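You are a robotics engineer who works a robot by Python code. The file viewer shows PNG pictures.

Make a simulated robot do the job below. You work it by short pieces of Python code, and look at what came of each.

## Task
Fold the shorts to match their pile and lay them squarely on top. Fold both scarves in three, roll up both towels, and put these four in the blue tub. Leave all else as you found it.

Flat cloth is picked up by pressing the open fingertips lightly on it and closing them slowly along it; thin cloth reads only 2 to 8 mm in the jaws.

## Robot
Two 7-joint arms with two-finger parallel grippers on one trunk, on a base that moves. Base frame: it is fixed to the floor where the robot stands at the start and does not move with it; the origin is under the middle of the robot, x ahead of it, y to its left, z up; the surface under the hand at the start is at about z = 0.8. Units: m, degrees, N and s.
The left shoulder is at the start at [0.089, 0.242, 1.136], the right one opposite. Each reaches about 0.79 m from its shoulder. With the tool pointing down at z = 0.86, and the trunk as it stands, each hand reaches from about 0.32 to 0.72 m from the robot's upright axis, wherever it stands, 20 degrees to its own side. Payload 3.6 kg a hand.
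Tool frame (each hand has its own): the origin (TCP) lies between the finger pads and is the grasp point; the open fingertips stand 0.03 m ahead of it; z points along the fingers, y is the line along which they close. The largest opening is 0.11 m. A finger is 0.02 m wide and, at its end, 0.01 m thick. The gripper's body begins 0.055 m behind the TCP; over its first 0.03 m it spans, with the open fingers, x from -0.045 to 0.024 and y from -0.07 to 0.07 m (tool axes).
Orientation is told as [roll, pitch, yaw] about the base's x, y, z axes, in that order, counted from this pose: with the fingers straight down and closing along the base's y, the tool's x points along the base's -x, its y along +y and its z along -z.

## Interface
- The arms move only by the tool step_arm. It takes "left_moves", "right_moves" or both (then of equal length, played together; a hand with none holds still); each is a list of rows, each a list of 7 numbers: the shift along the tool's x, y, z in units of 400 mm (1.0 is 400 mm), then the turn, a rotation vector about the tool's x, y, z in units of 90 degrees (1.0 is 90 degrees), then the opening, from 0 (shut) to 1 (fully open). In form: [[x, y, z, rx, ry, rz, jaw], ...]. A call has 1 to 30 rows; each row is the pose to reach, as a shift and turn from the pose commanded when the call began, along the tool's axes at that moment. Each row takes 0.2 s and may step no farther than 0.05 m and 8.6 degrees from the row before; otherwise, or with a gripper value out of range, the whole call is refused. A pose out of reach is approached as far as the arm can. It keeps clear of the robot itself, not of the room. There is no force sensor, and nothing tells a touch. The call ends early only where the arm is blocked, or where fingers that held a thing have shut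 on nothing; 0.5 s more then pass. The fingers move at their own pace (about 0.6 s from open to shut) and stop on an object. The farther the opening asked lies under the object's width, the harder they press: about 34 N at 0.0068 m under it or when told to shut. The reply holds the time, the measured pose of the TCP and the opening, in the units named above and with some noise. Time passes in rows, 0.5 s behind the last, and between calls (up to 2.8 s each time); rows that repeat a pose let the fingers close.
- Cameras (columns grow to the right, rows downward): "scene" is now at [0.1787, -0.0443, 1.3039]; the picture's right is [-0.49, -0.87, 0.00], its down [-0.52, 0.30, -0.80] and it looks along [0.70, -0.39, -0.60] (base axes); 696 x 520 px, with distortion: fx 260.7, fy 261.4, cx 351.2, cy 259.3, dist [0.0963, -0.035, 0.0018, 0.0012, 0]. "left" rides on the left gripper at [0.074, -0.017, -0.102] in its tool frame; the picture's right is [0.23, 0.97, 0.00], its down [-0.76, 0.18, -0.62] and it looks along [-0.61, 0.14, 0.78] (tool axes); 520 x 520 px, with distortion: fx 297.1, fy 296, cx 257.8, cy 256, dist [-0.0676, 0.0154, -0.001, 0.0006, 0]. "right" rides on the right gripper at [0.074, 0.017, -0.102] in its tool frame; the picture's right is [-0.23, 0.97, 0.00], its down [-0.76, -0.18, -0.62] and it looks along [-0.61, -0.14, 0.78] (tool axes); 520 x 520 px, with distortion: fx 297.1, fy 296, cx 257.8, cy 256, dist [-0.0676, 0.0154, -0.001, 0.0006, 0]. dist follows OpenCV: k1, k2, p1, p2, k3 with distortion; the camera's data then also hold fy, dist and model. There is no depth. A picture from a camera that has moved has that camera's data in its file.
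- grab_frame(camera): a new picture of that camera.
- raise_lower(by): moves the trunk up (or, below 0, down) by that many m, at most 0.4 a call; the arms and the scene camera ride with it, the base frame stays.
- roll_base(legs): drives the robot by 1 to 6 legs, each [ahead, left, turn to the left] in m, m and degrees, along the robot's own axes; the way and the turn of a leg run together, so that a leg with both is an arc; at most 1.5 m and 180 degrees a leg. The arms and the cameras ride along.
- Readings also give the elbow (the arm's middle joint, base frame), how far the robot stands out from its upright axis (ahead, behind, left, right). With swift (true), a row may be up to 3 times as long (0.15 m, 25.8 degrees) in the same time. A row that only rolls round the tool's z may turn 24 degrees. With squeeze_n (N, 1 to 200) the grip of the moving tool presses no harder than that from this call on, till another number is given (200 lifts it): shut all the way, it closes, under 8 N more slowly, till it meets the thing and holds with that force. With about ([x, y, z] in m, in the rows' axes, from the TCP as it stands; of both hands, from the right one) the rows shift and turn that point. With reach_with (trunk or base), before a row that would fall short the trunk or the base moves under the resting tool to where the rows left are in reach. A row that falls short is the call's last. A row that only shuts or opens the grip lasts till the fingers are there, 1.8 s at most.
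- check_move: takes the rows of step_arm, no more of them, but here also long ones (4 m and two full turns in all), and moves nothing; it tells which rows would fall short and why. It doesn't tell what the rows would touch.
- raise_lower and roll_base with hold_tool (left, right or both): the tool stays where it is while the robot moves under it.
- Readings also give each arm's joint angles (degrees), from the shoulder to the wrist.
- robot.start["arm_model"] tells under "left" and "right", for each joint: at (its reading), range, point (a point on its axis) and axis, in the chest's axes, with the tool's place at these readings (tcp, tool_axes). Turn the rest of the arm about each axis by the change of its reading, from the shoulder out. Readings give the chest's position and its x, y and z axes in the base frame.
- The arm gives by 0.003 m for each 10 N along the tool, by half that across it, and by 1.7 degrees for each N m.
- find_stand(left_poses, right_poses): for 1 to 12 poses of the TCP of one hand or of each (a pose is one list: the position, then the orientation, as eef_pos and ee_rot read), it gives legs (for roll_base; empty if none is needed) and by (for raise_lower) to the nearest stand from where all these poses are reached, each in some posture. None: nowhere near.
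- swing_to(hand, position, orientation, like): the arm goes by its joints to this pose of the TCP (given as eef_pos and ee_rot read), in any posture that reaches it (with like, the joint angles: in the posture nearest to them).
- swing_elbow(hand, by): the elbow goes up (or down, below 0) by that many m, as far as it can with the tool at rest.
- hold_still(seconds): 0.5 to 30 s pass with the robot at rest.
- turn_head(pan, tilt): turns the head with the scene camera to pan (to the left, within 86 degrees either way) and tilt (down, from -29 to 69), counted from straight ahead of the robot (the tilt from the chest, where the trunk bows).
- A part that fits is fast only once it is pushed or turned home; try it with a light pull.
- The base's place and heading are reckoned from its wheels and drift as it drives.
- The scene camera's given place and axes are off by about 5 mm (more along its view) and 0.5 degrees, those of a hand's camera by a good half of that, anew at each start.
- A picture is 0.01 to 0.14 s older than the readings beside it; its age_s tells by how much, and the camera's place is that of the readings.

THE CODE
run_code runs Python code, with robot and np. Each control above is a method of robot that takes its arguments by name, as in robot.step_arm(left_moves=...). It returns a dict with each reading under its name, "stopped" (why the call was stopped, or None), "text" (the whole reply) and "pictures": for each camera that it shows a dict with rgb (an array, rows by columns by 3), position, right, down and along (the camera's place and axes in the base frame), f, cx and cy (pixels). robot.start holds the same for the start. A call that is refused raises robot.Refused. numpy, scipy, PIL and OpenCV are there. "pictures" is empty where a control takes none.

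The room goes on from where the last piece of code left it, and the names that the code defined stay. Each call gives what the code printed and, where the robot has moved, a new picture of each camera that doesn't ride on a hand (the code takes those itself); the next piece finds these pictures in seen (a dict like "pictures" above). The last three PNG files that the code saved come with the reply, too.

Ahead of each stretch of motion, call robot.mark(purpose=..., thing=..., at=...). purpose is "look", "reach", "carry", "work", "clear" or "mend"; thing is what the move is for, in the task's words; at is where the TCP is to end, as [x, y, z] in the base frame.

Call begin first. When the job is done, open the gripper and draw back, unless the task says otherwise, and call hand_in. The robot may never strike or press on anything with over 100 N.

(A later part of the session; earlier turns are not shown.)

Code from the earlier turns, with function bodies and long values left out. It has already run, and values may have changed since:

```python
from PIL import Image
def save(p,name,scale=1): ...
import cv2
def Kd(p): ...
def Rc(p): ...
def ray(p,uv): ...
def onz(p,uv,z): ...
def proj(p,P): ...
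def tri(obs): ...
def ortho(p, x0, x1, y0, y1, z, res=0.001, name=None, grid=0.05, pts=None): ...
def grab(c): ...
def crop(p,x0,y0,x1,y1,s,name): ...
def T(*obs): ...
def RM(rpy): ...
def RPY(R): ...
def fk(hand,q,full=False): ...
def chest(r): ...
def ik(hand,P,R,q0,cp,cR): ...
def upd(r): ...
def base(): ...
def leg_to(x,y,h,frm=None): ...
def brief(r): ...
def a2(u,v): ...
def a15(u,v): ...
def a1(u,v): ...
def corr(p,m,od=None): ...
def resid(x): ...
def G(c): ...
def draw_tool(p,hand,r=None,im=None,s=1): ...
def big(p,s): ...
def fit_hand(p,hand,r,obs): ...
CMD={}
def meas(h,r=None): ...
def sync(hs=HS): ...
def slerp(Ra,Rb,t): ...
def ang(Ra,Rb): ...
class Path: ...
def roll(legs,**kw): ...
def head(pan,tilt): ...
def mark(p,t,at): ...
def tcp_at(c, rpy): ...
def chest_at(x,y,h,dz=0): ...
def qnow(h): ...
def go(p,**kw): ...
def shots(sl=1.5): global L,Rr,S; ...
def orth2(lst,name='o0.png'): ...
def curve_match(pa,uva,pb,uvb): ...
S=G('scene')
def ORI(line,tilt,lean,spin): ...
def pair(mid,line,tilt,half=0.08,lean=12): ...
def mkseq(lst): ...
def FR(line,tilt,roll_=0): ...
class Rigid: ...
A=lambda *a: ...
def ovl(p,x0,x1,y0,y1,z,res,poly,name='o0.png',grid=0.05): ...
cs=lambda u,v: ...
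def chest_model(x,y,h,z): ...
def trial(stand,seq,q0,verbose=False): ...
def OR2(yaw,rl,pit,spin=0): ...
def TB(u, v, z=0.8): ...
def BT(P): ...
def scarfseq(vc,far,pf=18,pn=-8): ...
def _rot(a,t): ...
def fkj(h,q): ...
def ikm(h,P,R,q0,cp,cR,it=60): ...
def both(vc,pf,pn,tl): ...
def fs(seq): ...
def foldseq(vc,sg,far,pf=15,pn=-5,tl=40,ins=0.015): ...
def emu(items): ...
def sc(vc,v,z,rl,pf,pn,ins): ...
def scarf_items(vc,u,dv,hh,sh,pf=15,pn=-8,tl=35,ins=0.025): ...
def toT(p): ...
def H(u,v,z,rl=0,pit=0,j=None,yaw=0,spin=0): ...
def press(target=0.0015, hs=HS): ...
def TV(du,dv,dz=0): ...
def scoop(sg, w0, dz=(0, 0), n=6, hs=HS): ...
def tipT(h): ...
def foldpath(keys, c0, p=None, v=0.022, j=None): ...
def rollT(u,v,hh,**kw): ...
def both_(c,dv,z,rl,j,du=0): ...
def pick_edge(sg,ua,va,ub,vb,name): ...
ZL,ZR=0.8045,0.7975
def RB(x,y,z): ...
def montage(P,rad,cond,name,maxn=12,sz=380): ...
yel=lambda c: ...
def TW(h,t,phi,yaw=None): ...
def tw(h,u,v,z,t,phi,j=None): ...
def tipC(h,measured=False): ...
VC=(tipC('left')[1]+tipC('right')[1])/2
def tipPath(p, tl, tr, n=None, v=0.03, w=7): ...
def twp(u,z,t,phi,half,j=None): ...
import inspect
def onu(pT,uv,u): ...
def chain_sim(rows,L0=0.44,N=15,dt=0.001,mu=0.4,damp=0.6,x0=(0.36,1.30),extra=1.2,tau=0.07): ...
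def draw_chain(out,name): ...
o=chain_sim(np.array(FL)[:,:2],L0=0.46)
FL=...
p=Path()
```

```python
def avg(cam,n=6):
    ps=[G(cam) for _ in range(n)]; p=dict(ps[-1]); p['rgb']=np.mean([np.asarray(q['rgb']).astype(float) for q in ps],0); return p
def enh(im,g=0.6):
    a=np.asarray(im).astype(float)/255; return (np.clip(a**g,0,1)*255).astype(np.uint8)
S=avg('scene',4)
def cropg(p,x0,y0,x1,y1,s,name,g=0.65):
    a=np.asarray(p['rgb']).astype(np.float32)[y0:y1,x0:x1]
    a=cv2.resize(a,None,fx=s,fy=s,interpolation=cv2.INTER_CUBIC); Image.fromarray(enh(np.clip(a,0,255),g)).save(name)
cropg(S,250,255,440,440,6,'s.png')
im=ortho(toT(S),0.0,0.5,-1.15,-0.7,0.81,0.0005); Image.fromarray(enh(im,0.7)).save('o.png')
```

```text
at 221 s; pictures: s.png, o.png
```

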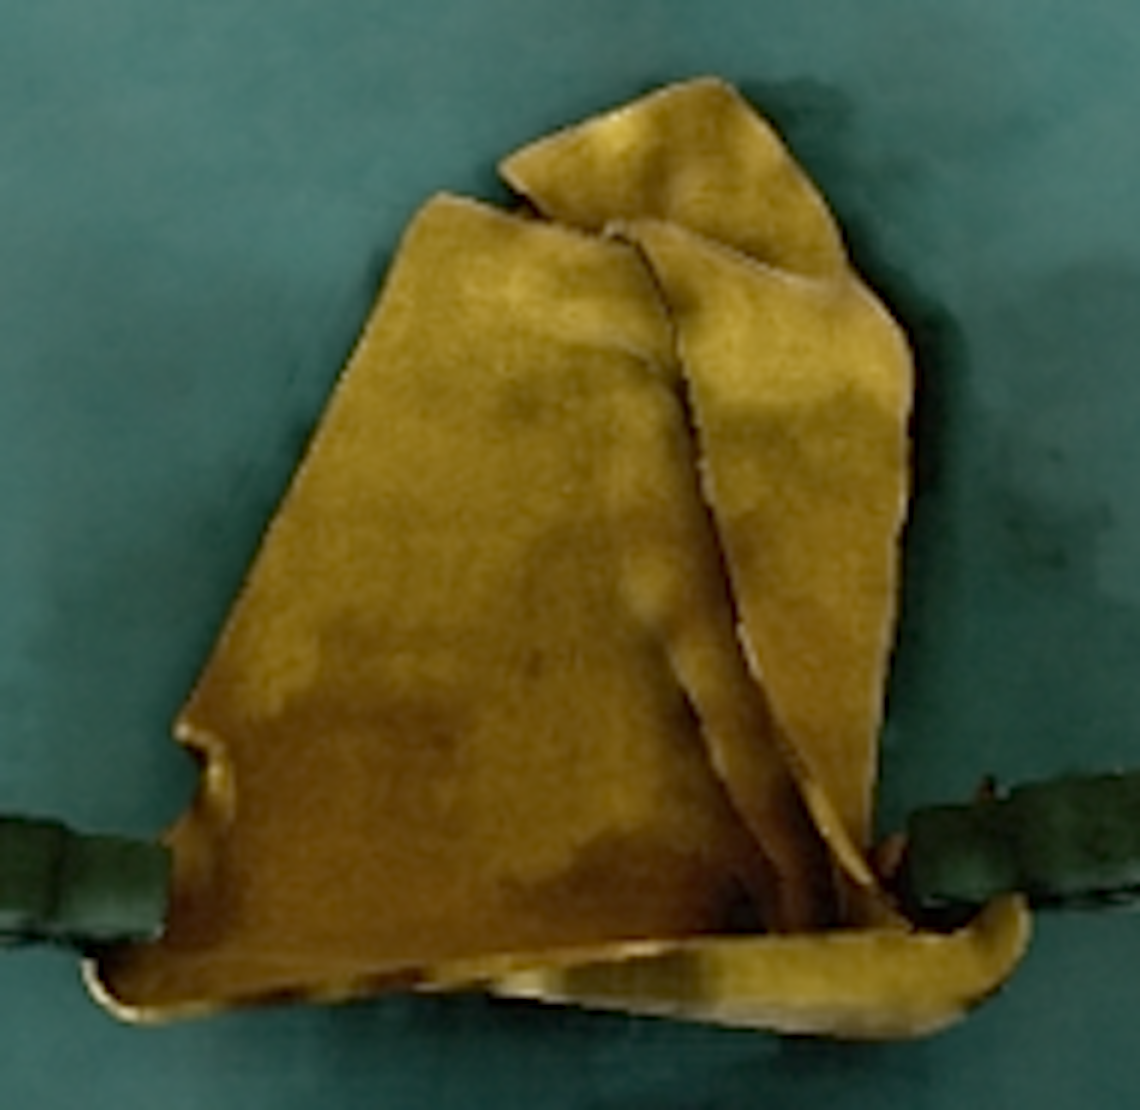

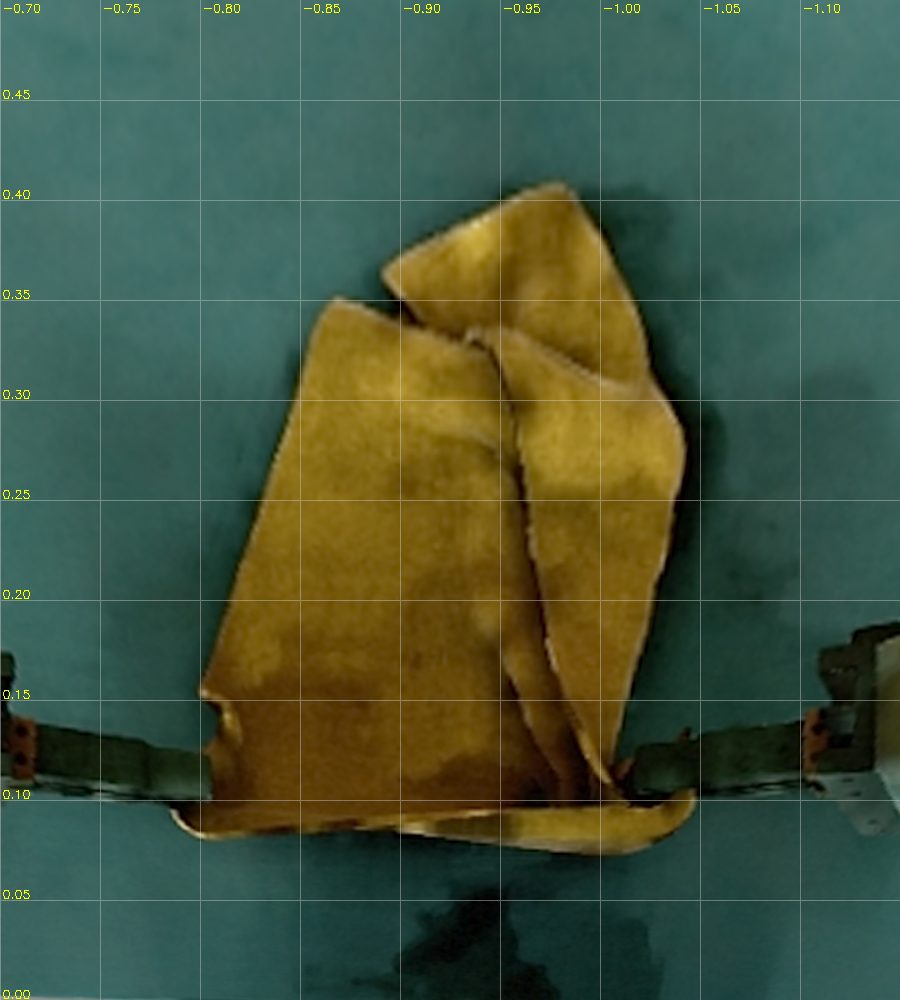

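```python
L=avg('left',4); Rr=avg('right',4)
cropg(L,90,30,330,320,4,'l.png',0.55); cropg(Rr,150,30,390,320,4,'r.png',0.55)
```

```text
at 221 s; pictures: l.png, r.png
```

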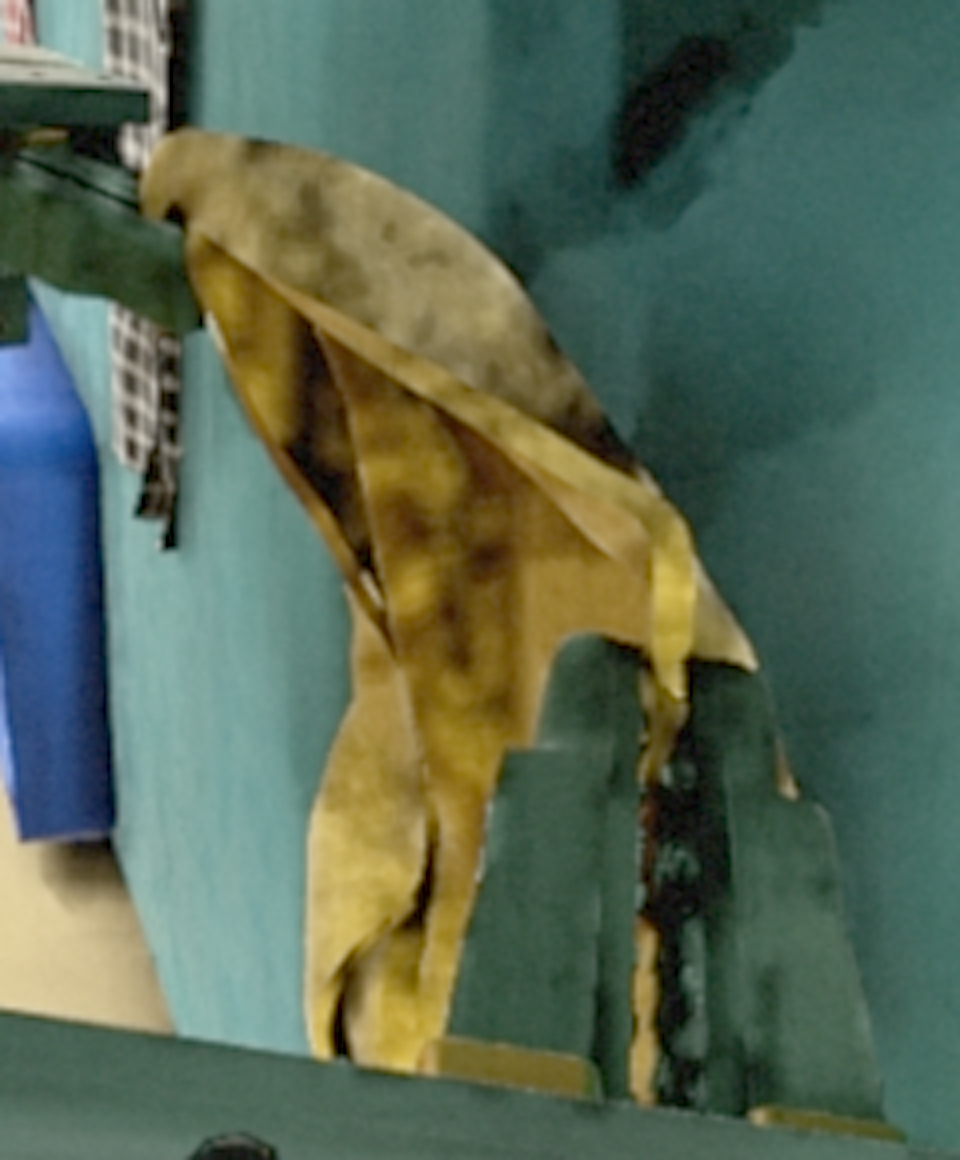

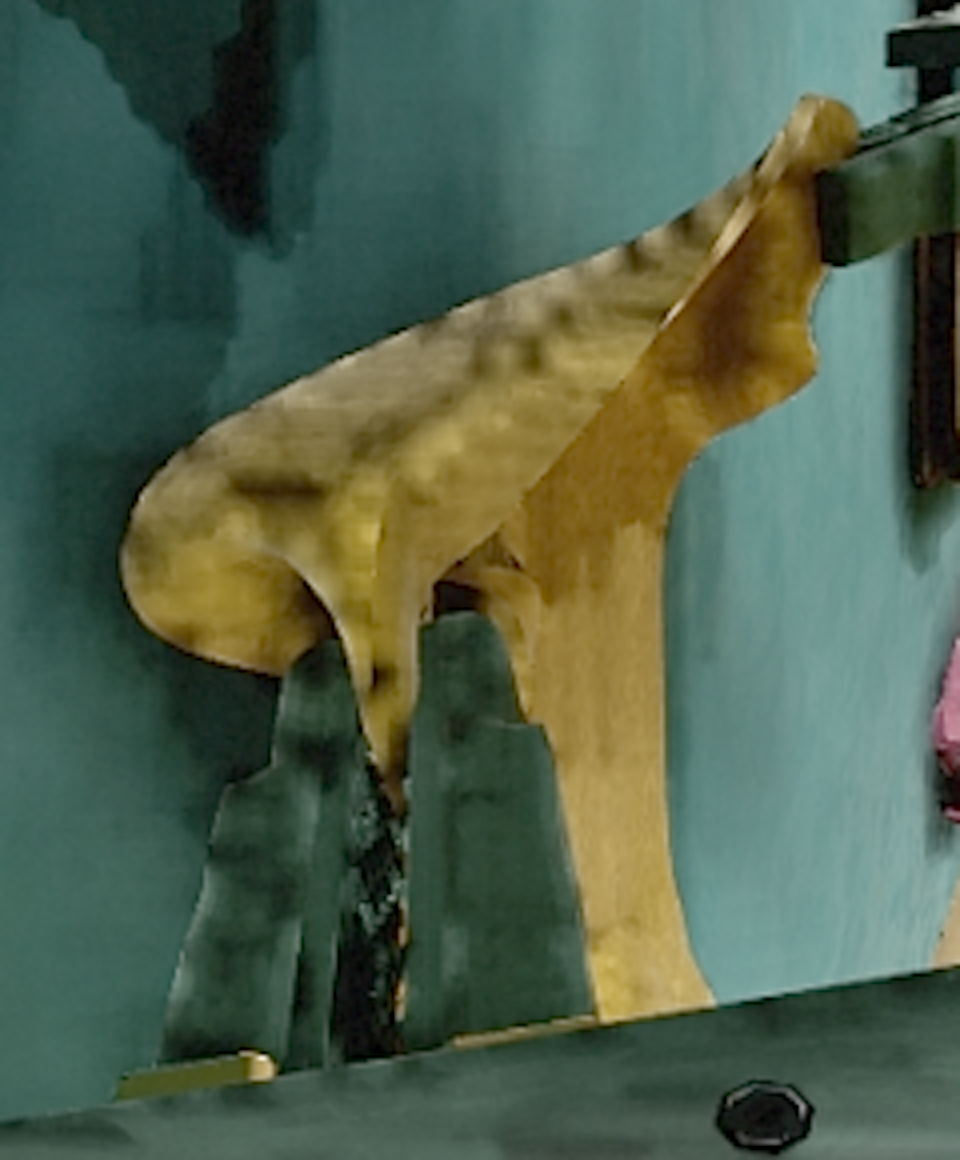

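```python
mark('mend','yellow towel',TB(0.20,-1.10,0.95))
p=Path()
a,b=twp(0.10,0.83,35,0,0.102)
tipPath(p,a,b,n=2)
p.to(r=(b[0],b[1],0.3),n=2)
p.to(r=tw('right',0.10,VC-0.15,0.85,42,0,0.35),n=2)
p.to(r=H(0.20,-1.09,0.93,10,0,0.4))
print(go(p))
shots(); S=avg('scene',4); cropg(S,250,255,440,440,6,'s.png'); Rr=avg('right',3); cropg(Rr,0,0,520,360,2.5,'r.png',0.7)
```

```text
left [0.4883, -0.4542, 0.8471] [-54.9, 0.0, 5.2] w 0.004 err mm [-0.4 -0.9 -0.1] q [  -9.   28.   -2.  131.  109. -101.   57.]
right [0.6193, -0.7522, 0.9597] [9.9, 0.2, 6.3] w 0.0443 err mm [-0.7 -0.6  0.2] q [  64.   44.  -54.  128.  126. -130.  120.]
True
at 224 s; pictures: scene, h.png, s.png, r.png
```

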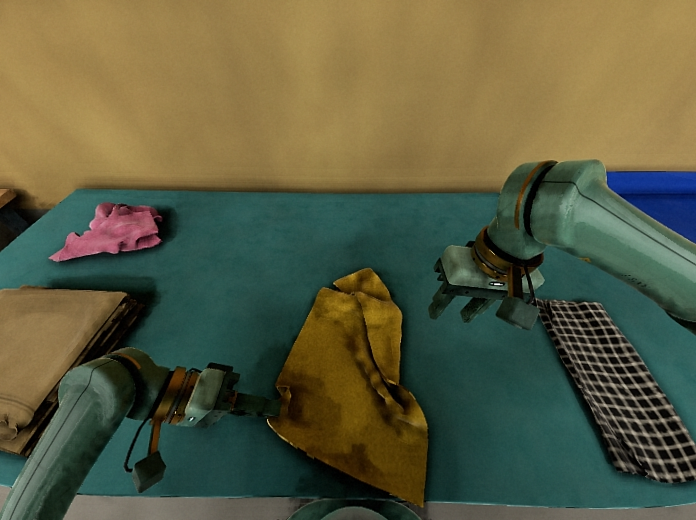

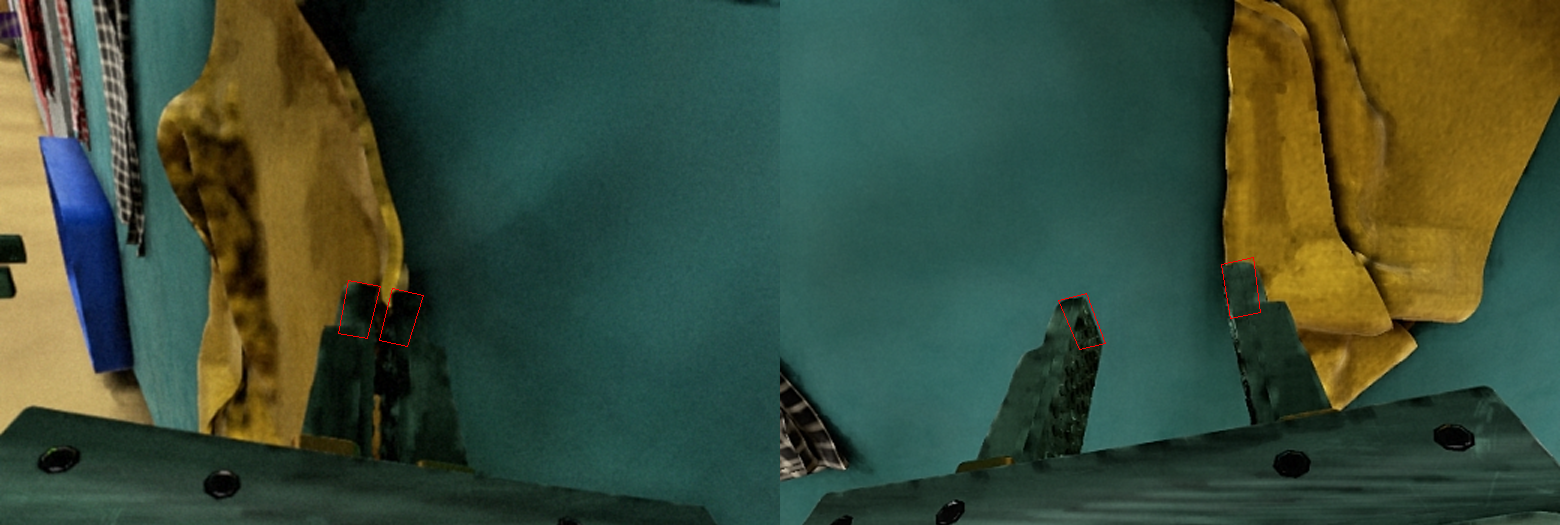

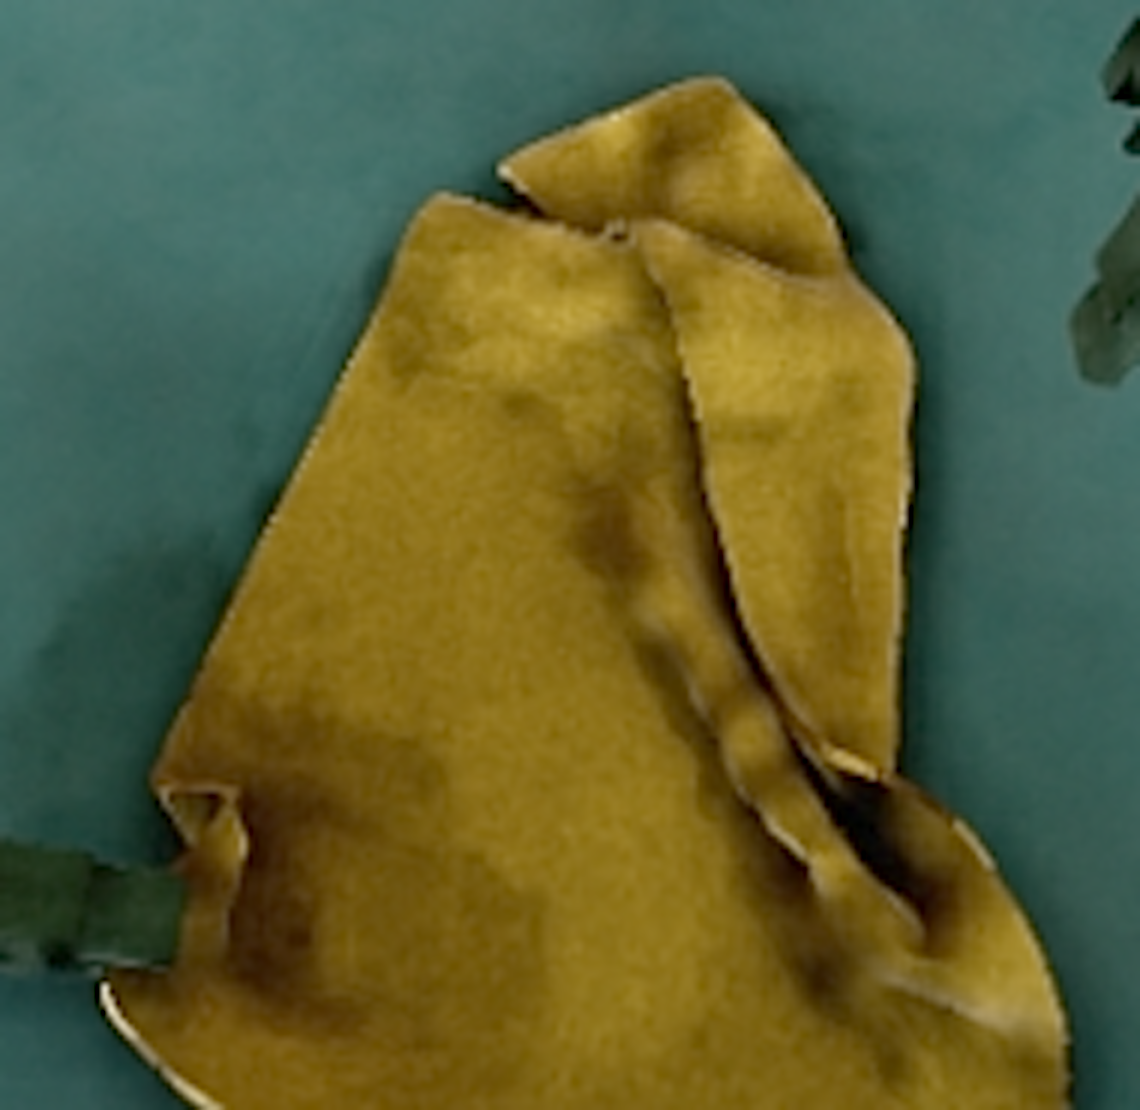

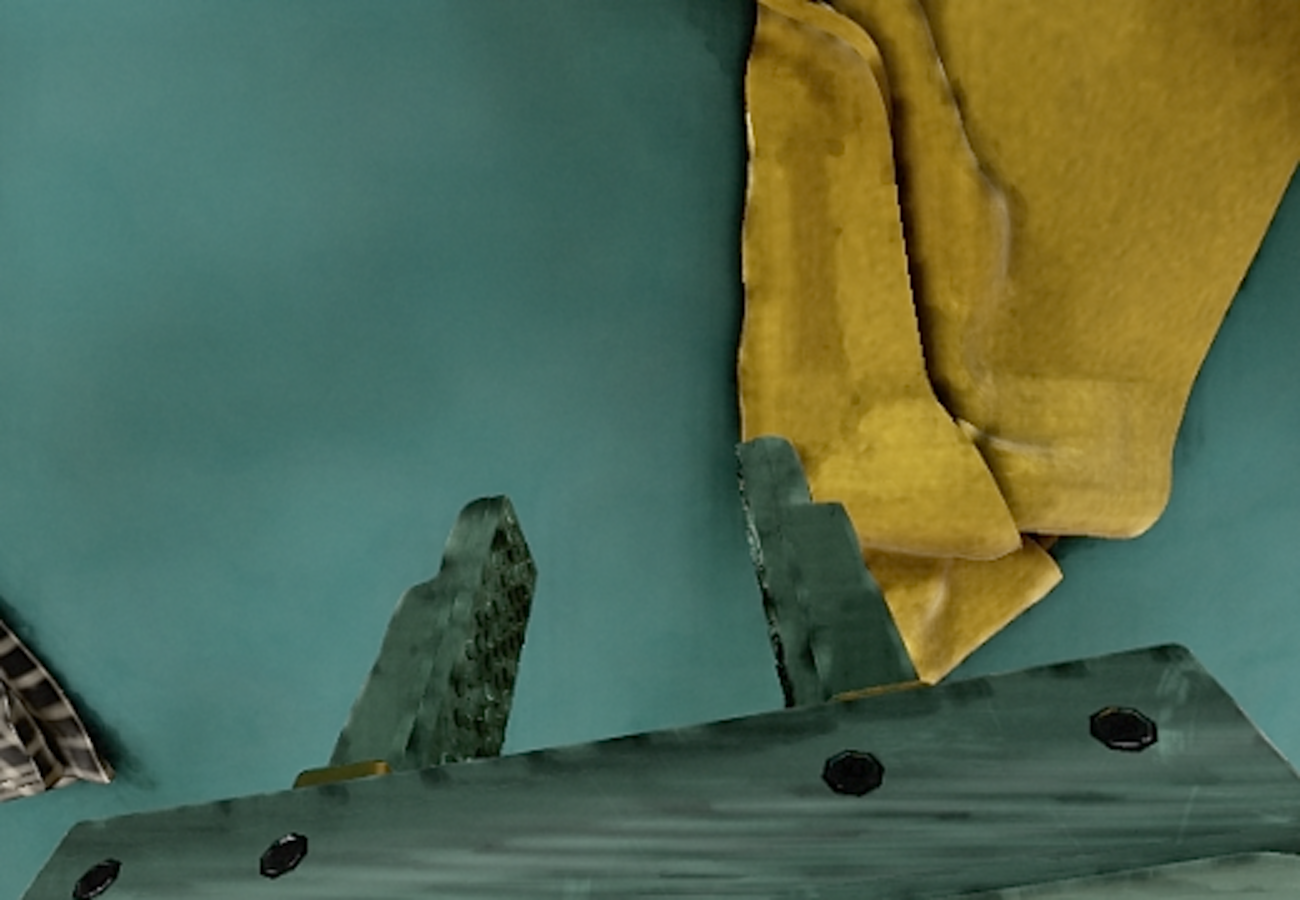

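```python
im=ortho(toT(S),-0.08,0.45,-1.15,-0.7,0.805,0.0005); Image.fromarray(enh(im,0.7)).save('o.png')
cropg(S,250,370,460,520,6,'s.png')
print(onz(toT(S),[(422,507),(268,424),(427,425)],0.805))
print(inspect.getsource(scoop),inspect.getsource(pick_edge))
```

```text
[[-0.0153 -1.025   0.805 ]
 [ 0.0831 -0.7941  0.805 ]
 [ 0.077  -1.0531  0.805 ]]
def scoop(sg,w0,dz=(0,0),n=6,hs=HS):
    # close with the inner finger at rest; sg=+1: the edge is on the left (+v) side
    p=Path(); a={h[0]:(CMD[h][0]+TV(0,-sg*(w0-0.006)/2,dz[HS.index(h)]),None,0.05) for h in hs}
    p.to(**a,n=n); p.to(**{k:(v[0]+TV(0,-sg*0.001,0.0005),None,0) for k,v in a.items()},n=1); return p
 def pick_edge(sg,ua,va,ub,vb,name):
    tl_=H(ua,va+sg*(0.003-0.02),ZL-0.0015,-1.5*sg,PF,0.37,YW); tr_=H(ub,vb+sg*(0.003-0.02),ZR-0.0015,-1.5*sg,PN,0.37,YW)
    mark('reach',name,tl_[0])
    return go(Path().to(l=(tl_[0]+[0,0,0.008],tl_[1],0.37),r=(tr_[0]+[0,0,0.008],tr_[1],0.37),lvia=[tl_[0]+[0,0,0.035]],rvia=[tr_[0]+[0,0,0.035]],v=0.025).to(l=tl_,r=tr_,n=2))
at 224 s; pictures: o.png, s.png
```

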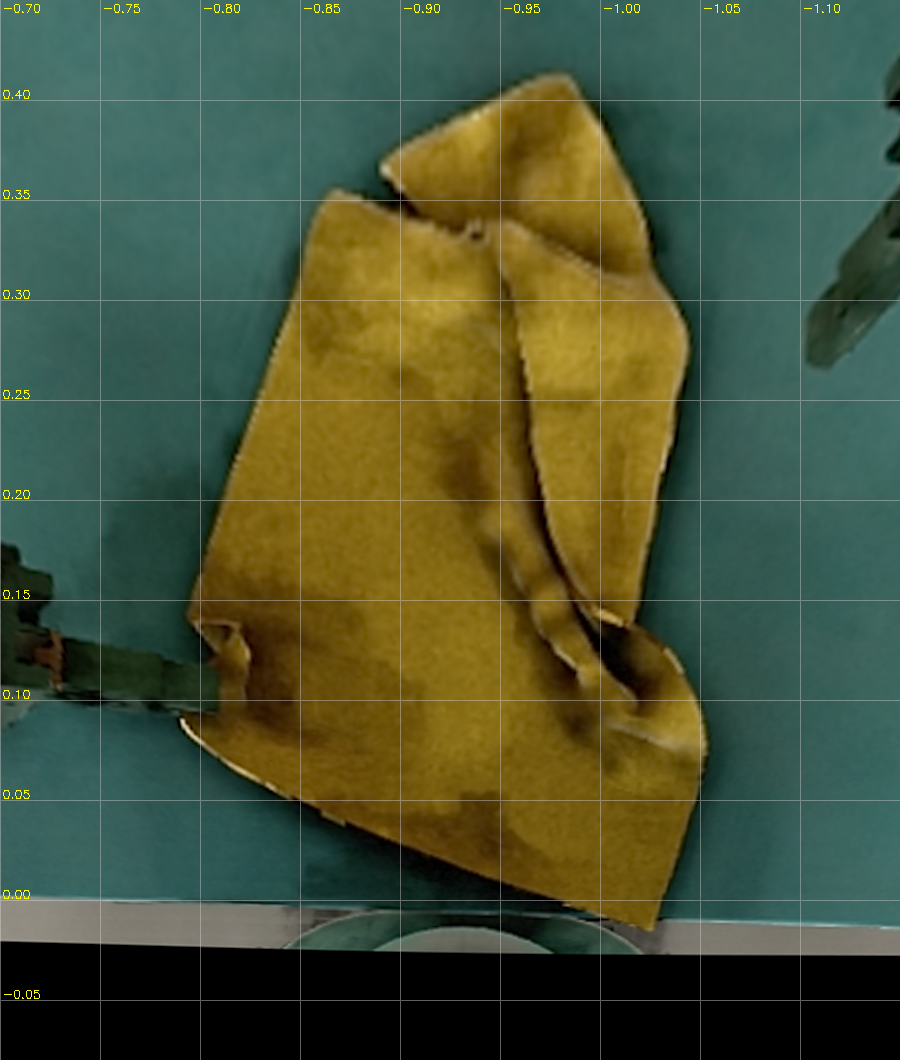

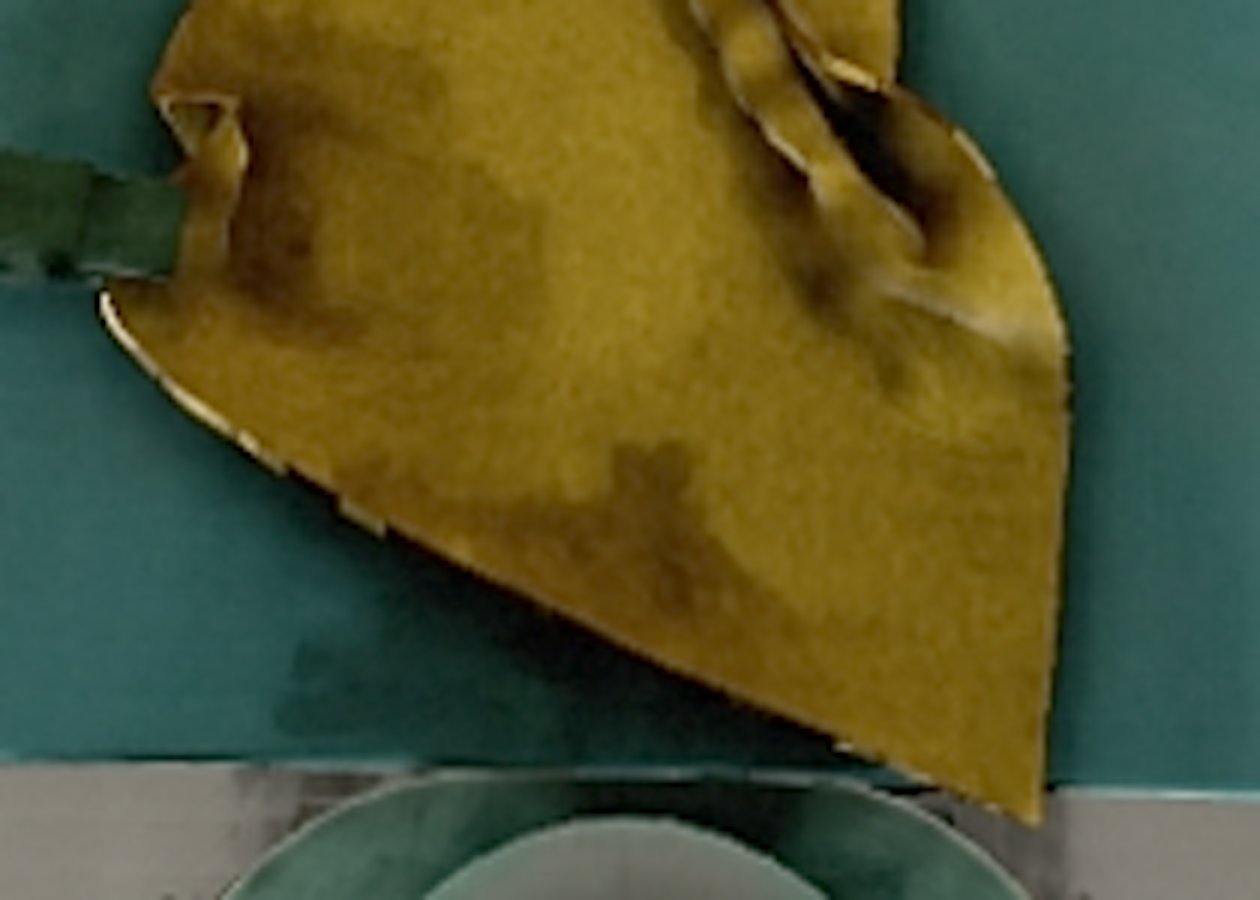

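```python
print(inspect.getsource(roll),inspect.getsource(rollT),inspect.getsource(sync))
mark('reach','yellow towel',TB(0.012,-1.02,0.85))
r=roll([[-0.14,0,0]],hold_tool='left')
print(base(),BT(np.r_[base()[:2],0]),tipC('left'),tipC('right'))
yw=-19; e=np.array([np.sin(np.radians(-yw)),np.cos(np.radians(yw))]); print(e)
c=np.array([0.006,-1.033])+e*(0.0215-0.003)
tg=H(c[0],c[1],ZR+0.045,1.5,0,0.39,yw)
print(go(Path().to(r=tg,v=0.03)))
Rr=avg('right',3); S=avg('scene',3)
im=draw_tool(Rr,'right',im=enh(big(Rr,2.5),0.7),s=2.5); Image.fromarray(im[:900]).save('r.png')
im=ortho(toT(Rr),-0.06,0.16,-1.13,-0.9,0.801,0.00025); Image.fromarray(enh(im,0.7)).save('o.png')
```

```text
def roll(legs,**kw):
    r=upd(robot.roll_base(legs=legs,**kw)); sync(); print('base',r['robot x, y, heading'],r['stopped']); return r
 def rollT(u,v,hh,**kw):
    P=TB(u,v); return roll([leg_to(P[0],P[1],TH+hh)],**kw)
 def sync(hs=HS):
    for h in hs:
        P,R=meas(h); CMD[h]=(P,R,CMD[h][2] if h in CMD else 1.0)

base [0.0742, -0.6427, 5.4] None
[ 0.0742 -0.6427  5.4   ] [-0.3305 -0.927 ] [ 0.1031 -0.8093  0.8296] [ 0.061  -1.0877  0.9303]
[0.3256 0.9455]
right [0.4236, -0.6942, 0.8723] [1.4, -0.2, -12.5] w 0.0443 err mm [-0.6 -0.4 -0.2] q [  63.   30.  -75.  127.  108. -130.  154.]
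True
at 229 s; pictures: scene, r.png, o.png
```

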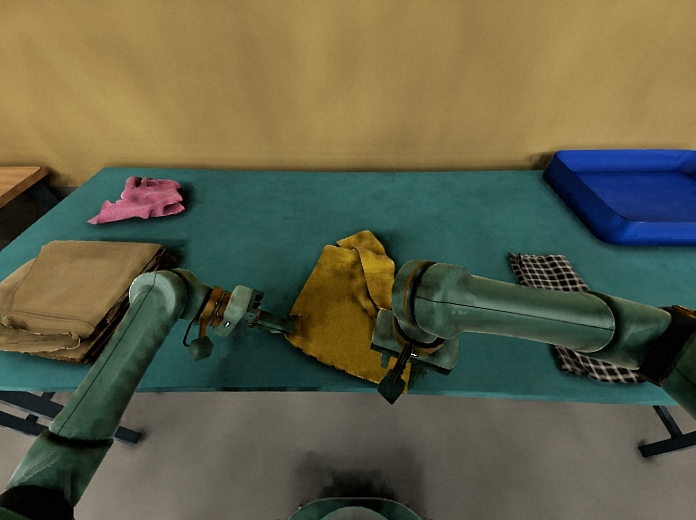

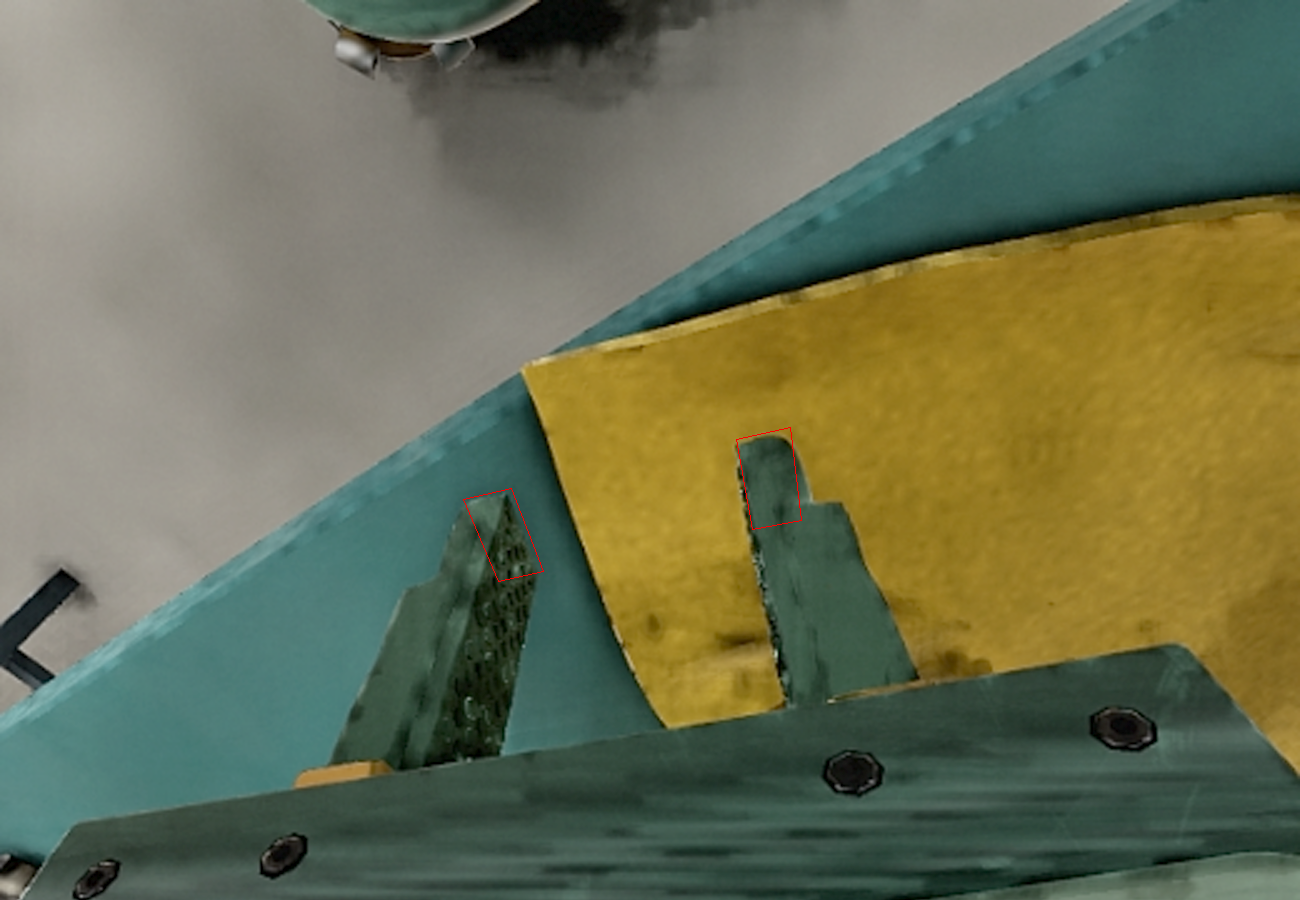

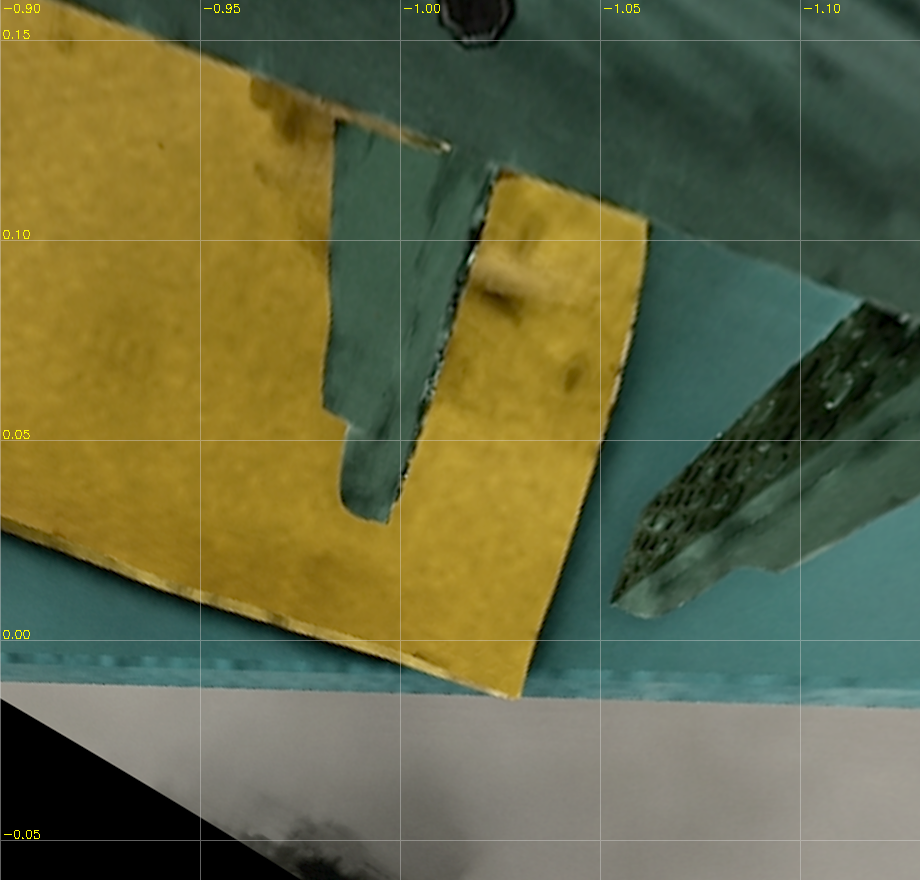

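```python
c=np.array([0.003,-1.0355])+e*(0.022-0.003)
tg=H(c[0],c[1],ZR-0.001,3,0,0.39,yw)
mark('reach','yellow towel',tg[0])
p=Path().to(r=(tg[0]+[0,0,0.01],tg[1],0.39),v=0.02).to(r=tg,n=2)
print(go(p))
```

```text
right [0.4208, -0.6975, 0.8291] [3.1, 0.0, -12.4] w 0.0443 err mm [-0.6 -0.6  2.6] q [  52.   31.  -72.  125.   96. -126.  145.]
True
at 230 s; pictures: scene
```

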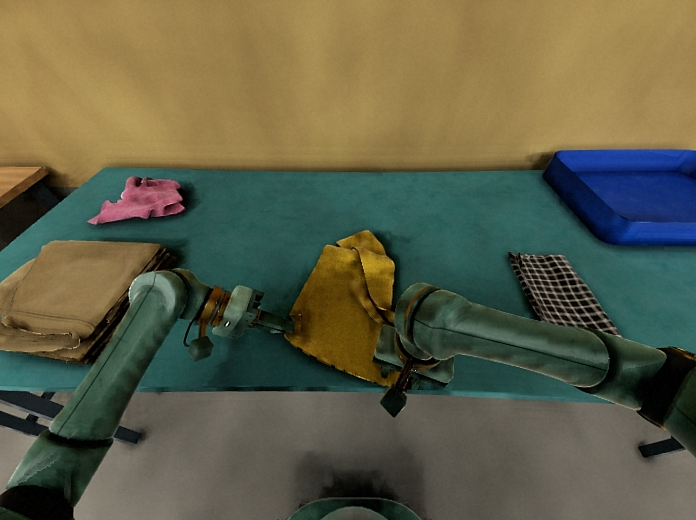

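```python
P0=CMD['right'][0]; d=TV(e[0],e[1],0)
p=Path().to(r=(P0+d*0.017+[0,0,0.0005],None,0.085),n=6).to(r=(P0+d*0.019+[0,0,0.001],None,0),n=1).to(r=(P0+d*0.019+[0,0,0.001],None,0),n=1)
print(go(p))
Rr=avg('right',3)
im=draw_tool(Rr,'right',im=enh(big(Rr,2.5),0.7),s=2.5); Image.fromarray(im[:900]).save('r.png')
```

```text
right [0.4256, -0.6787, 0.83] [3.1, 0.0, -12.8] w 0.0053 err mm [-0.  -0.3  2.5] q [  54.   27.  -73.  122.   96. -126.  147.]
True
at 232 s; pictures: scene, r.png
```

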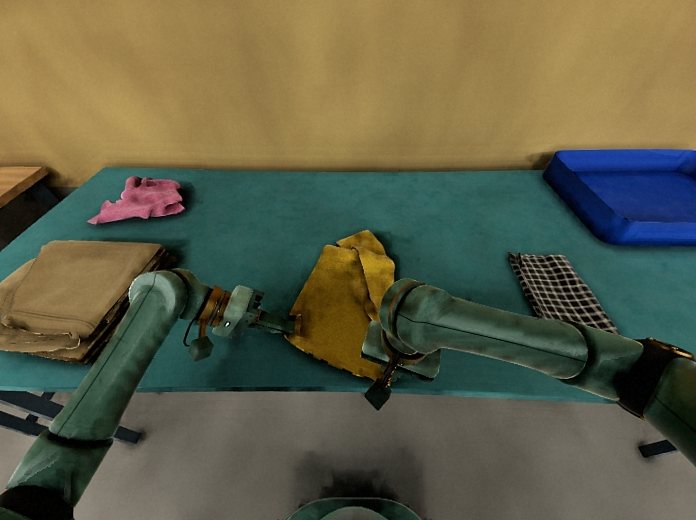

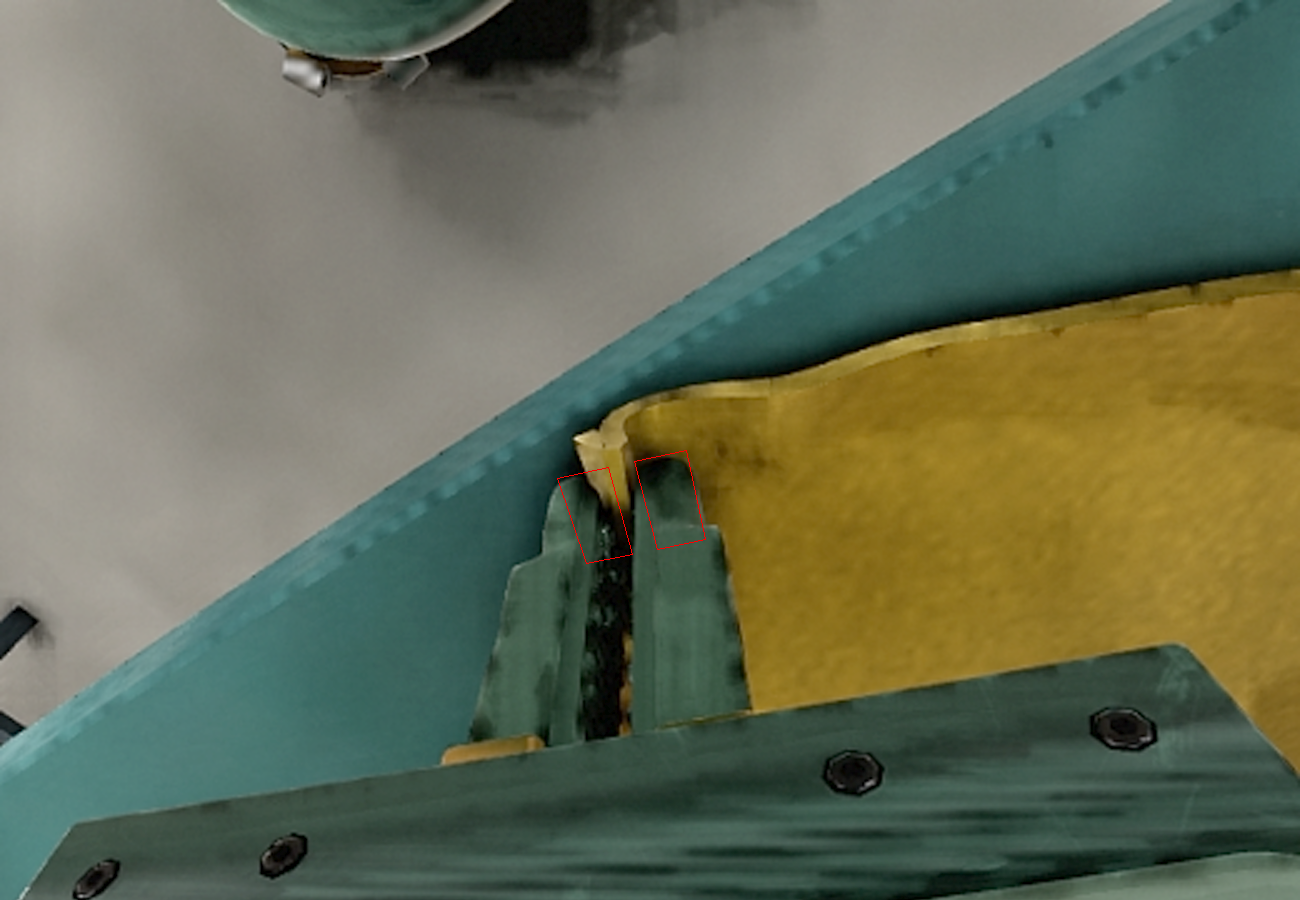

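```python
print(tipC('left'),tipC('right'),np.linalg.norm(tipC('left')-tipC('right')))
p=Path()
tipPath(p,*twp(0.085,0.89,45,5,0.103),v=0.03,w=7.5)
tipPath(p,*twp(0.16,1.06,35,45,0.104),v=0.04,w=7.5)
tipPath(p,*twp(0.23,1.32,30,70,0.104),v=0.04,w=7.5)
mark('work','yellow towel',TB(0.23,VC,1.32))
print(len(p),go(p))
head(0,25)
shots(); S=avg('scene',3); cropg(S,200,100,500,480,3,'s.png',0.8)
```

```text
[ 0.1031 -0.8093  0.8296] [ 0.0154 -0.9996  0.7975] 0.2119839619238336
left [0.618, -0.4358, 1.3349] [-30.6, 54.5, 59.2] w 0.0041 err mm [ 0.4 -0.2 -0.1] q [ 108.   29.  -44.   58.  161. -120.  161.]
right [0.641, -0.6938, 1.3359] [30.6, 54.1, -48.6] w 0.0042 err mm [-0.6  0.7  0.9] q [ 110.   26.  -49.   61.  157. -111.  158.]
19 True
at 239 s; pictures: scene, h.png, s.png
```

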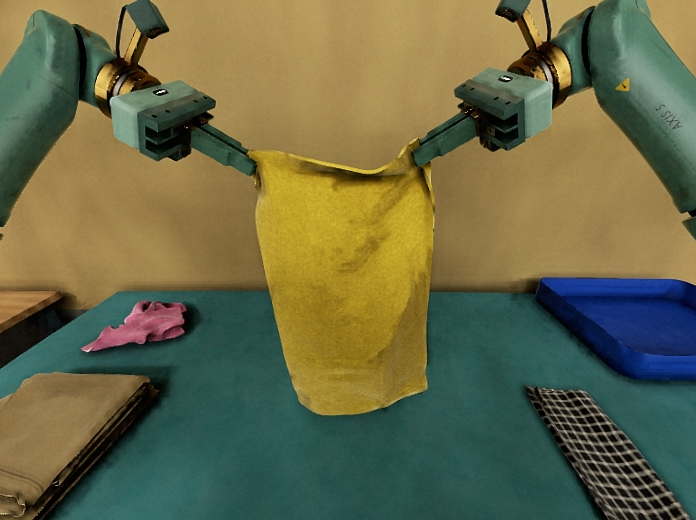

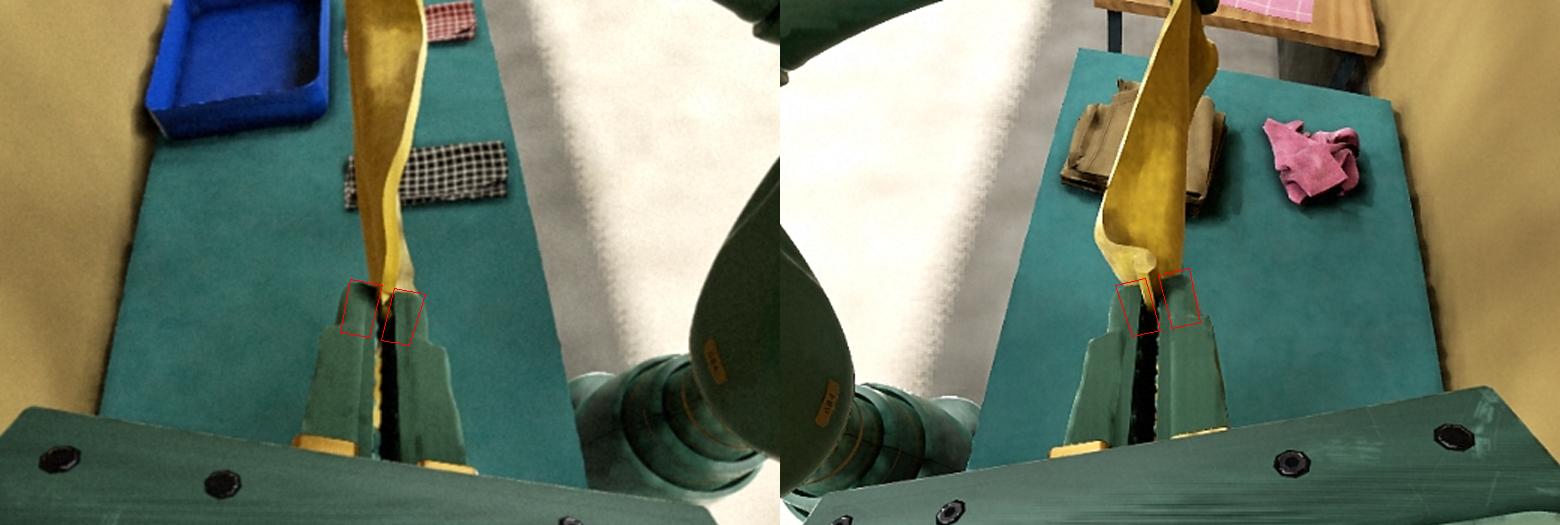

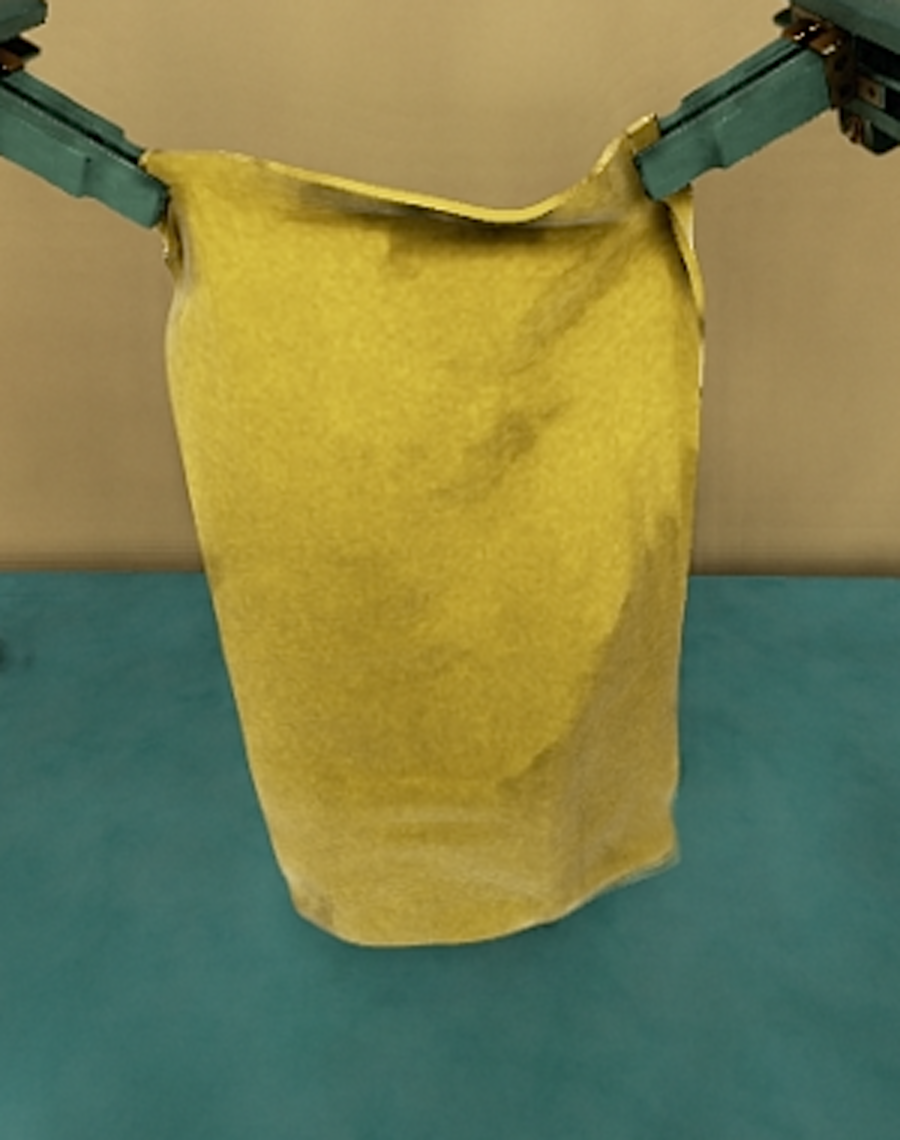

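```python
St=toT(S)
for u in (0.20,0.23,0.26): print(u,np.round(onu(St,[(330,415),(427,390),(298,403),(257,220),(435,215)],u),3).tolist())
p=Path()
tipPath(p,*twp(0.19,1.29,6,70,0.109),v=0.03,w=7.5)
mark('work','yellow towel',TB(0.19,VC,1.29))
print(len(p),go(p))
shots(); S=avg('scene',3); cropg(S,150,100,550,520,2.5,'s.png',0.8)
```

```text
0.2 [[0.2, -0.891, 0.868], [0.2, -1.069, 0.931], [0.2, -0.834, 0.902], [0.2, -0.809, 1.251], [0.2, -1.044, 1.256]]
0.23 [[0.23, -0.888, 0.826], [0.23, -1.081, 0.894], [0.23, -0.825, 0.863], [0.23, -0.799, 1.242], [0.23, -1.055, 1.247]]
0.26 [[0.26, -0.885, 0.783], [0.26, -1.094, 0.857], [0.26, -0.817, 0.823], [0.26, -0.788, 1.234], [0.26, -1.065, 1.239]]
left [0.5772, -0.4317, 1.2935] [-73.4, 69.2, 20.9] w 0.0041 err mm [ 0.2 -0.5  0.4] q [ 80.  38. -25.  87. 155. -92. 150.]
right [0.6021, -0.7074, 1.2936] [72.5, 69.3, -11.3] w 0.0042 err mm [-0.5  0.3  0.5] q [ 83.  36. -33.  90. 150. -82. 148.]
4 True
at 241 s; pictures: scene, h.png, s.png
```

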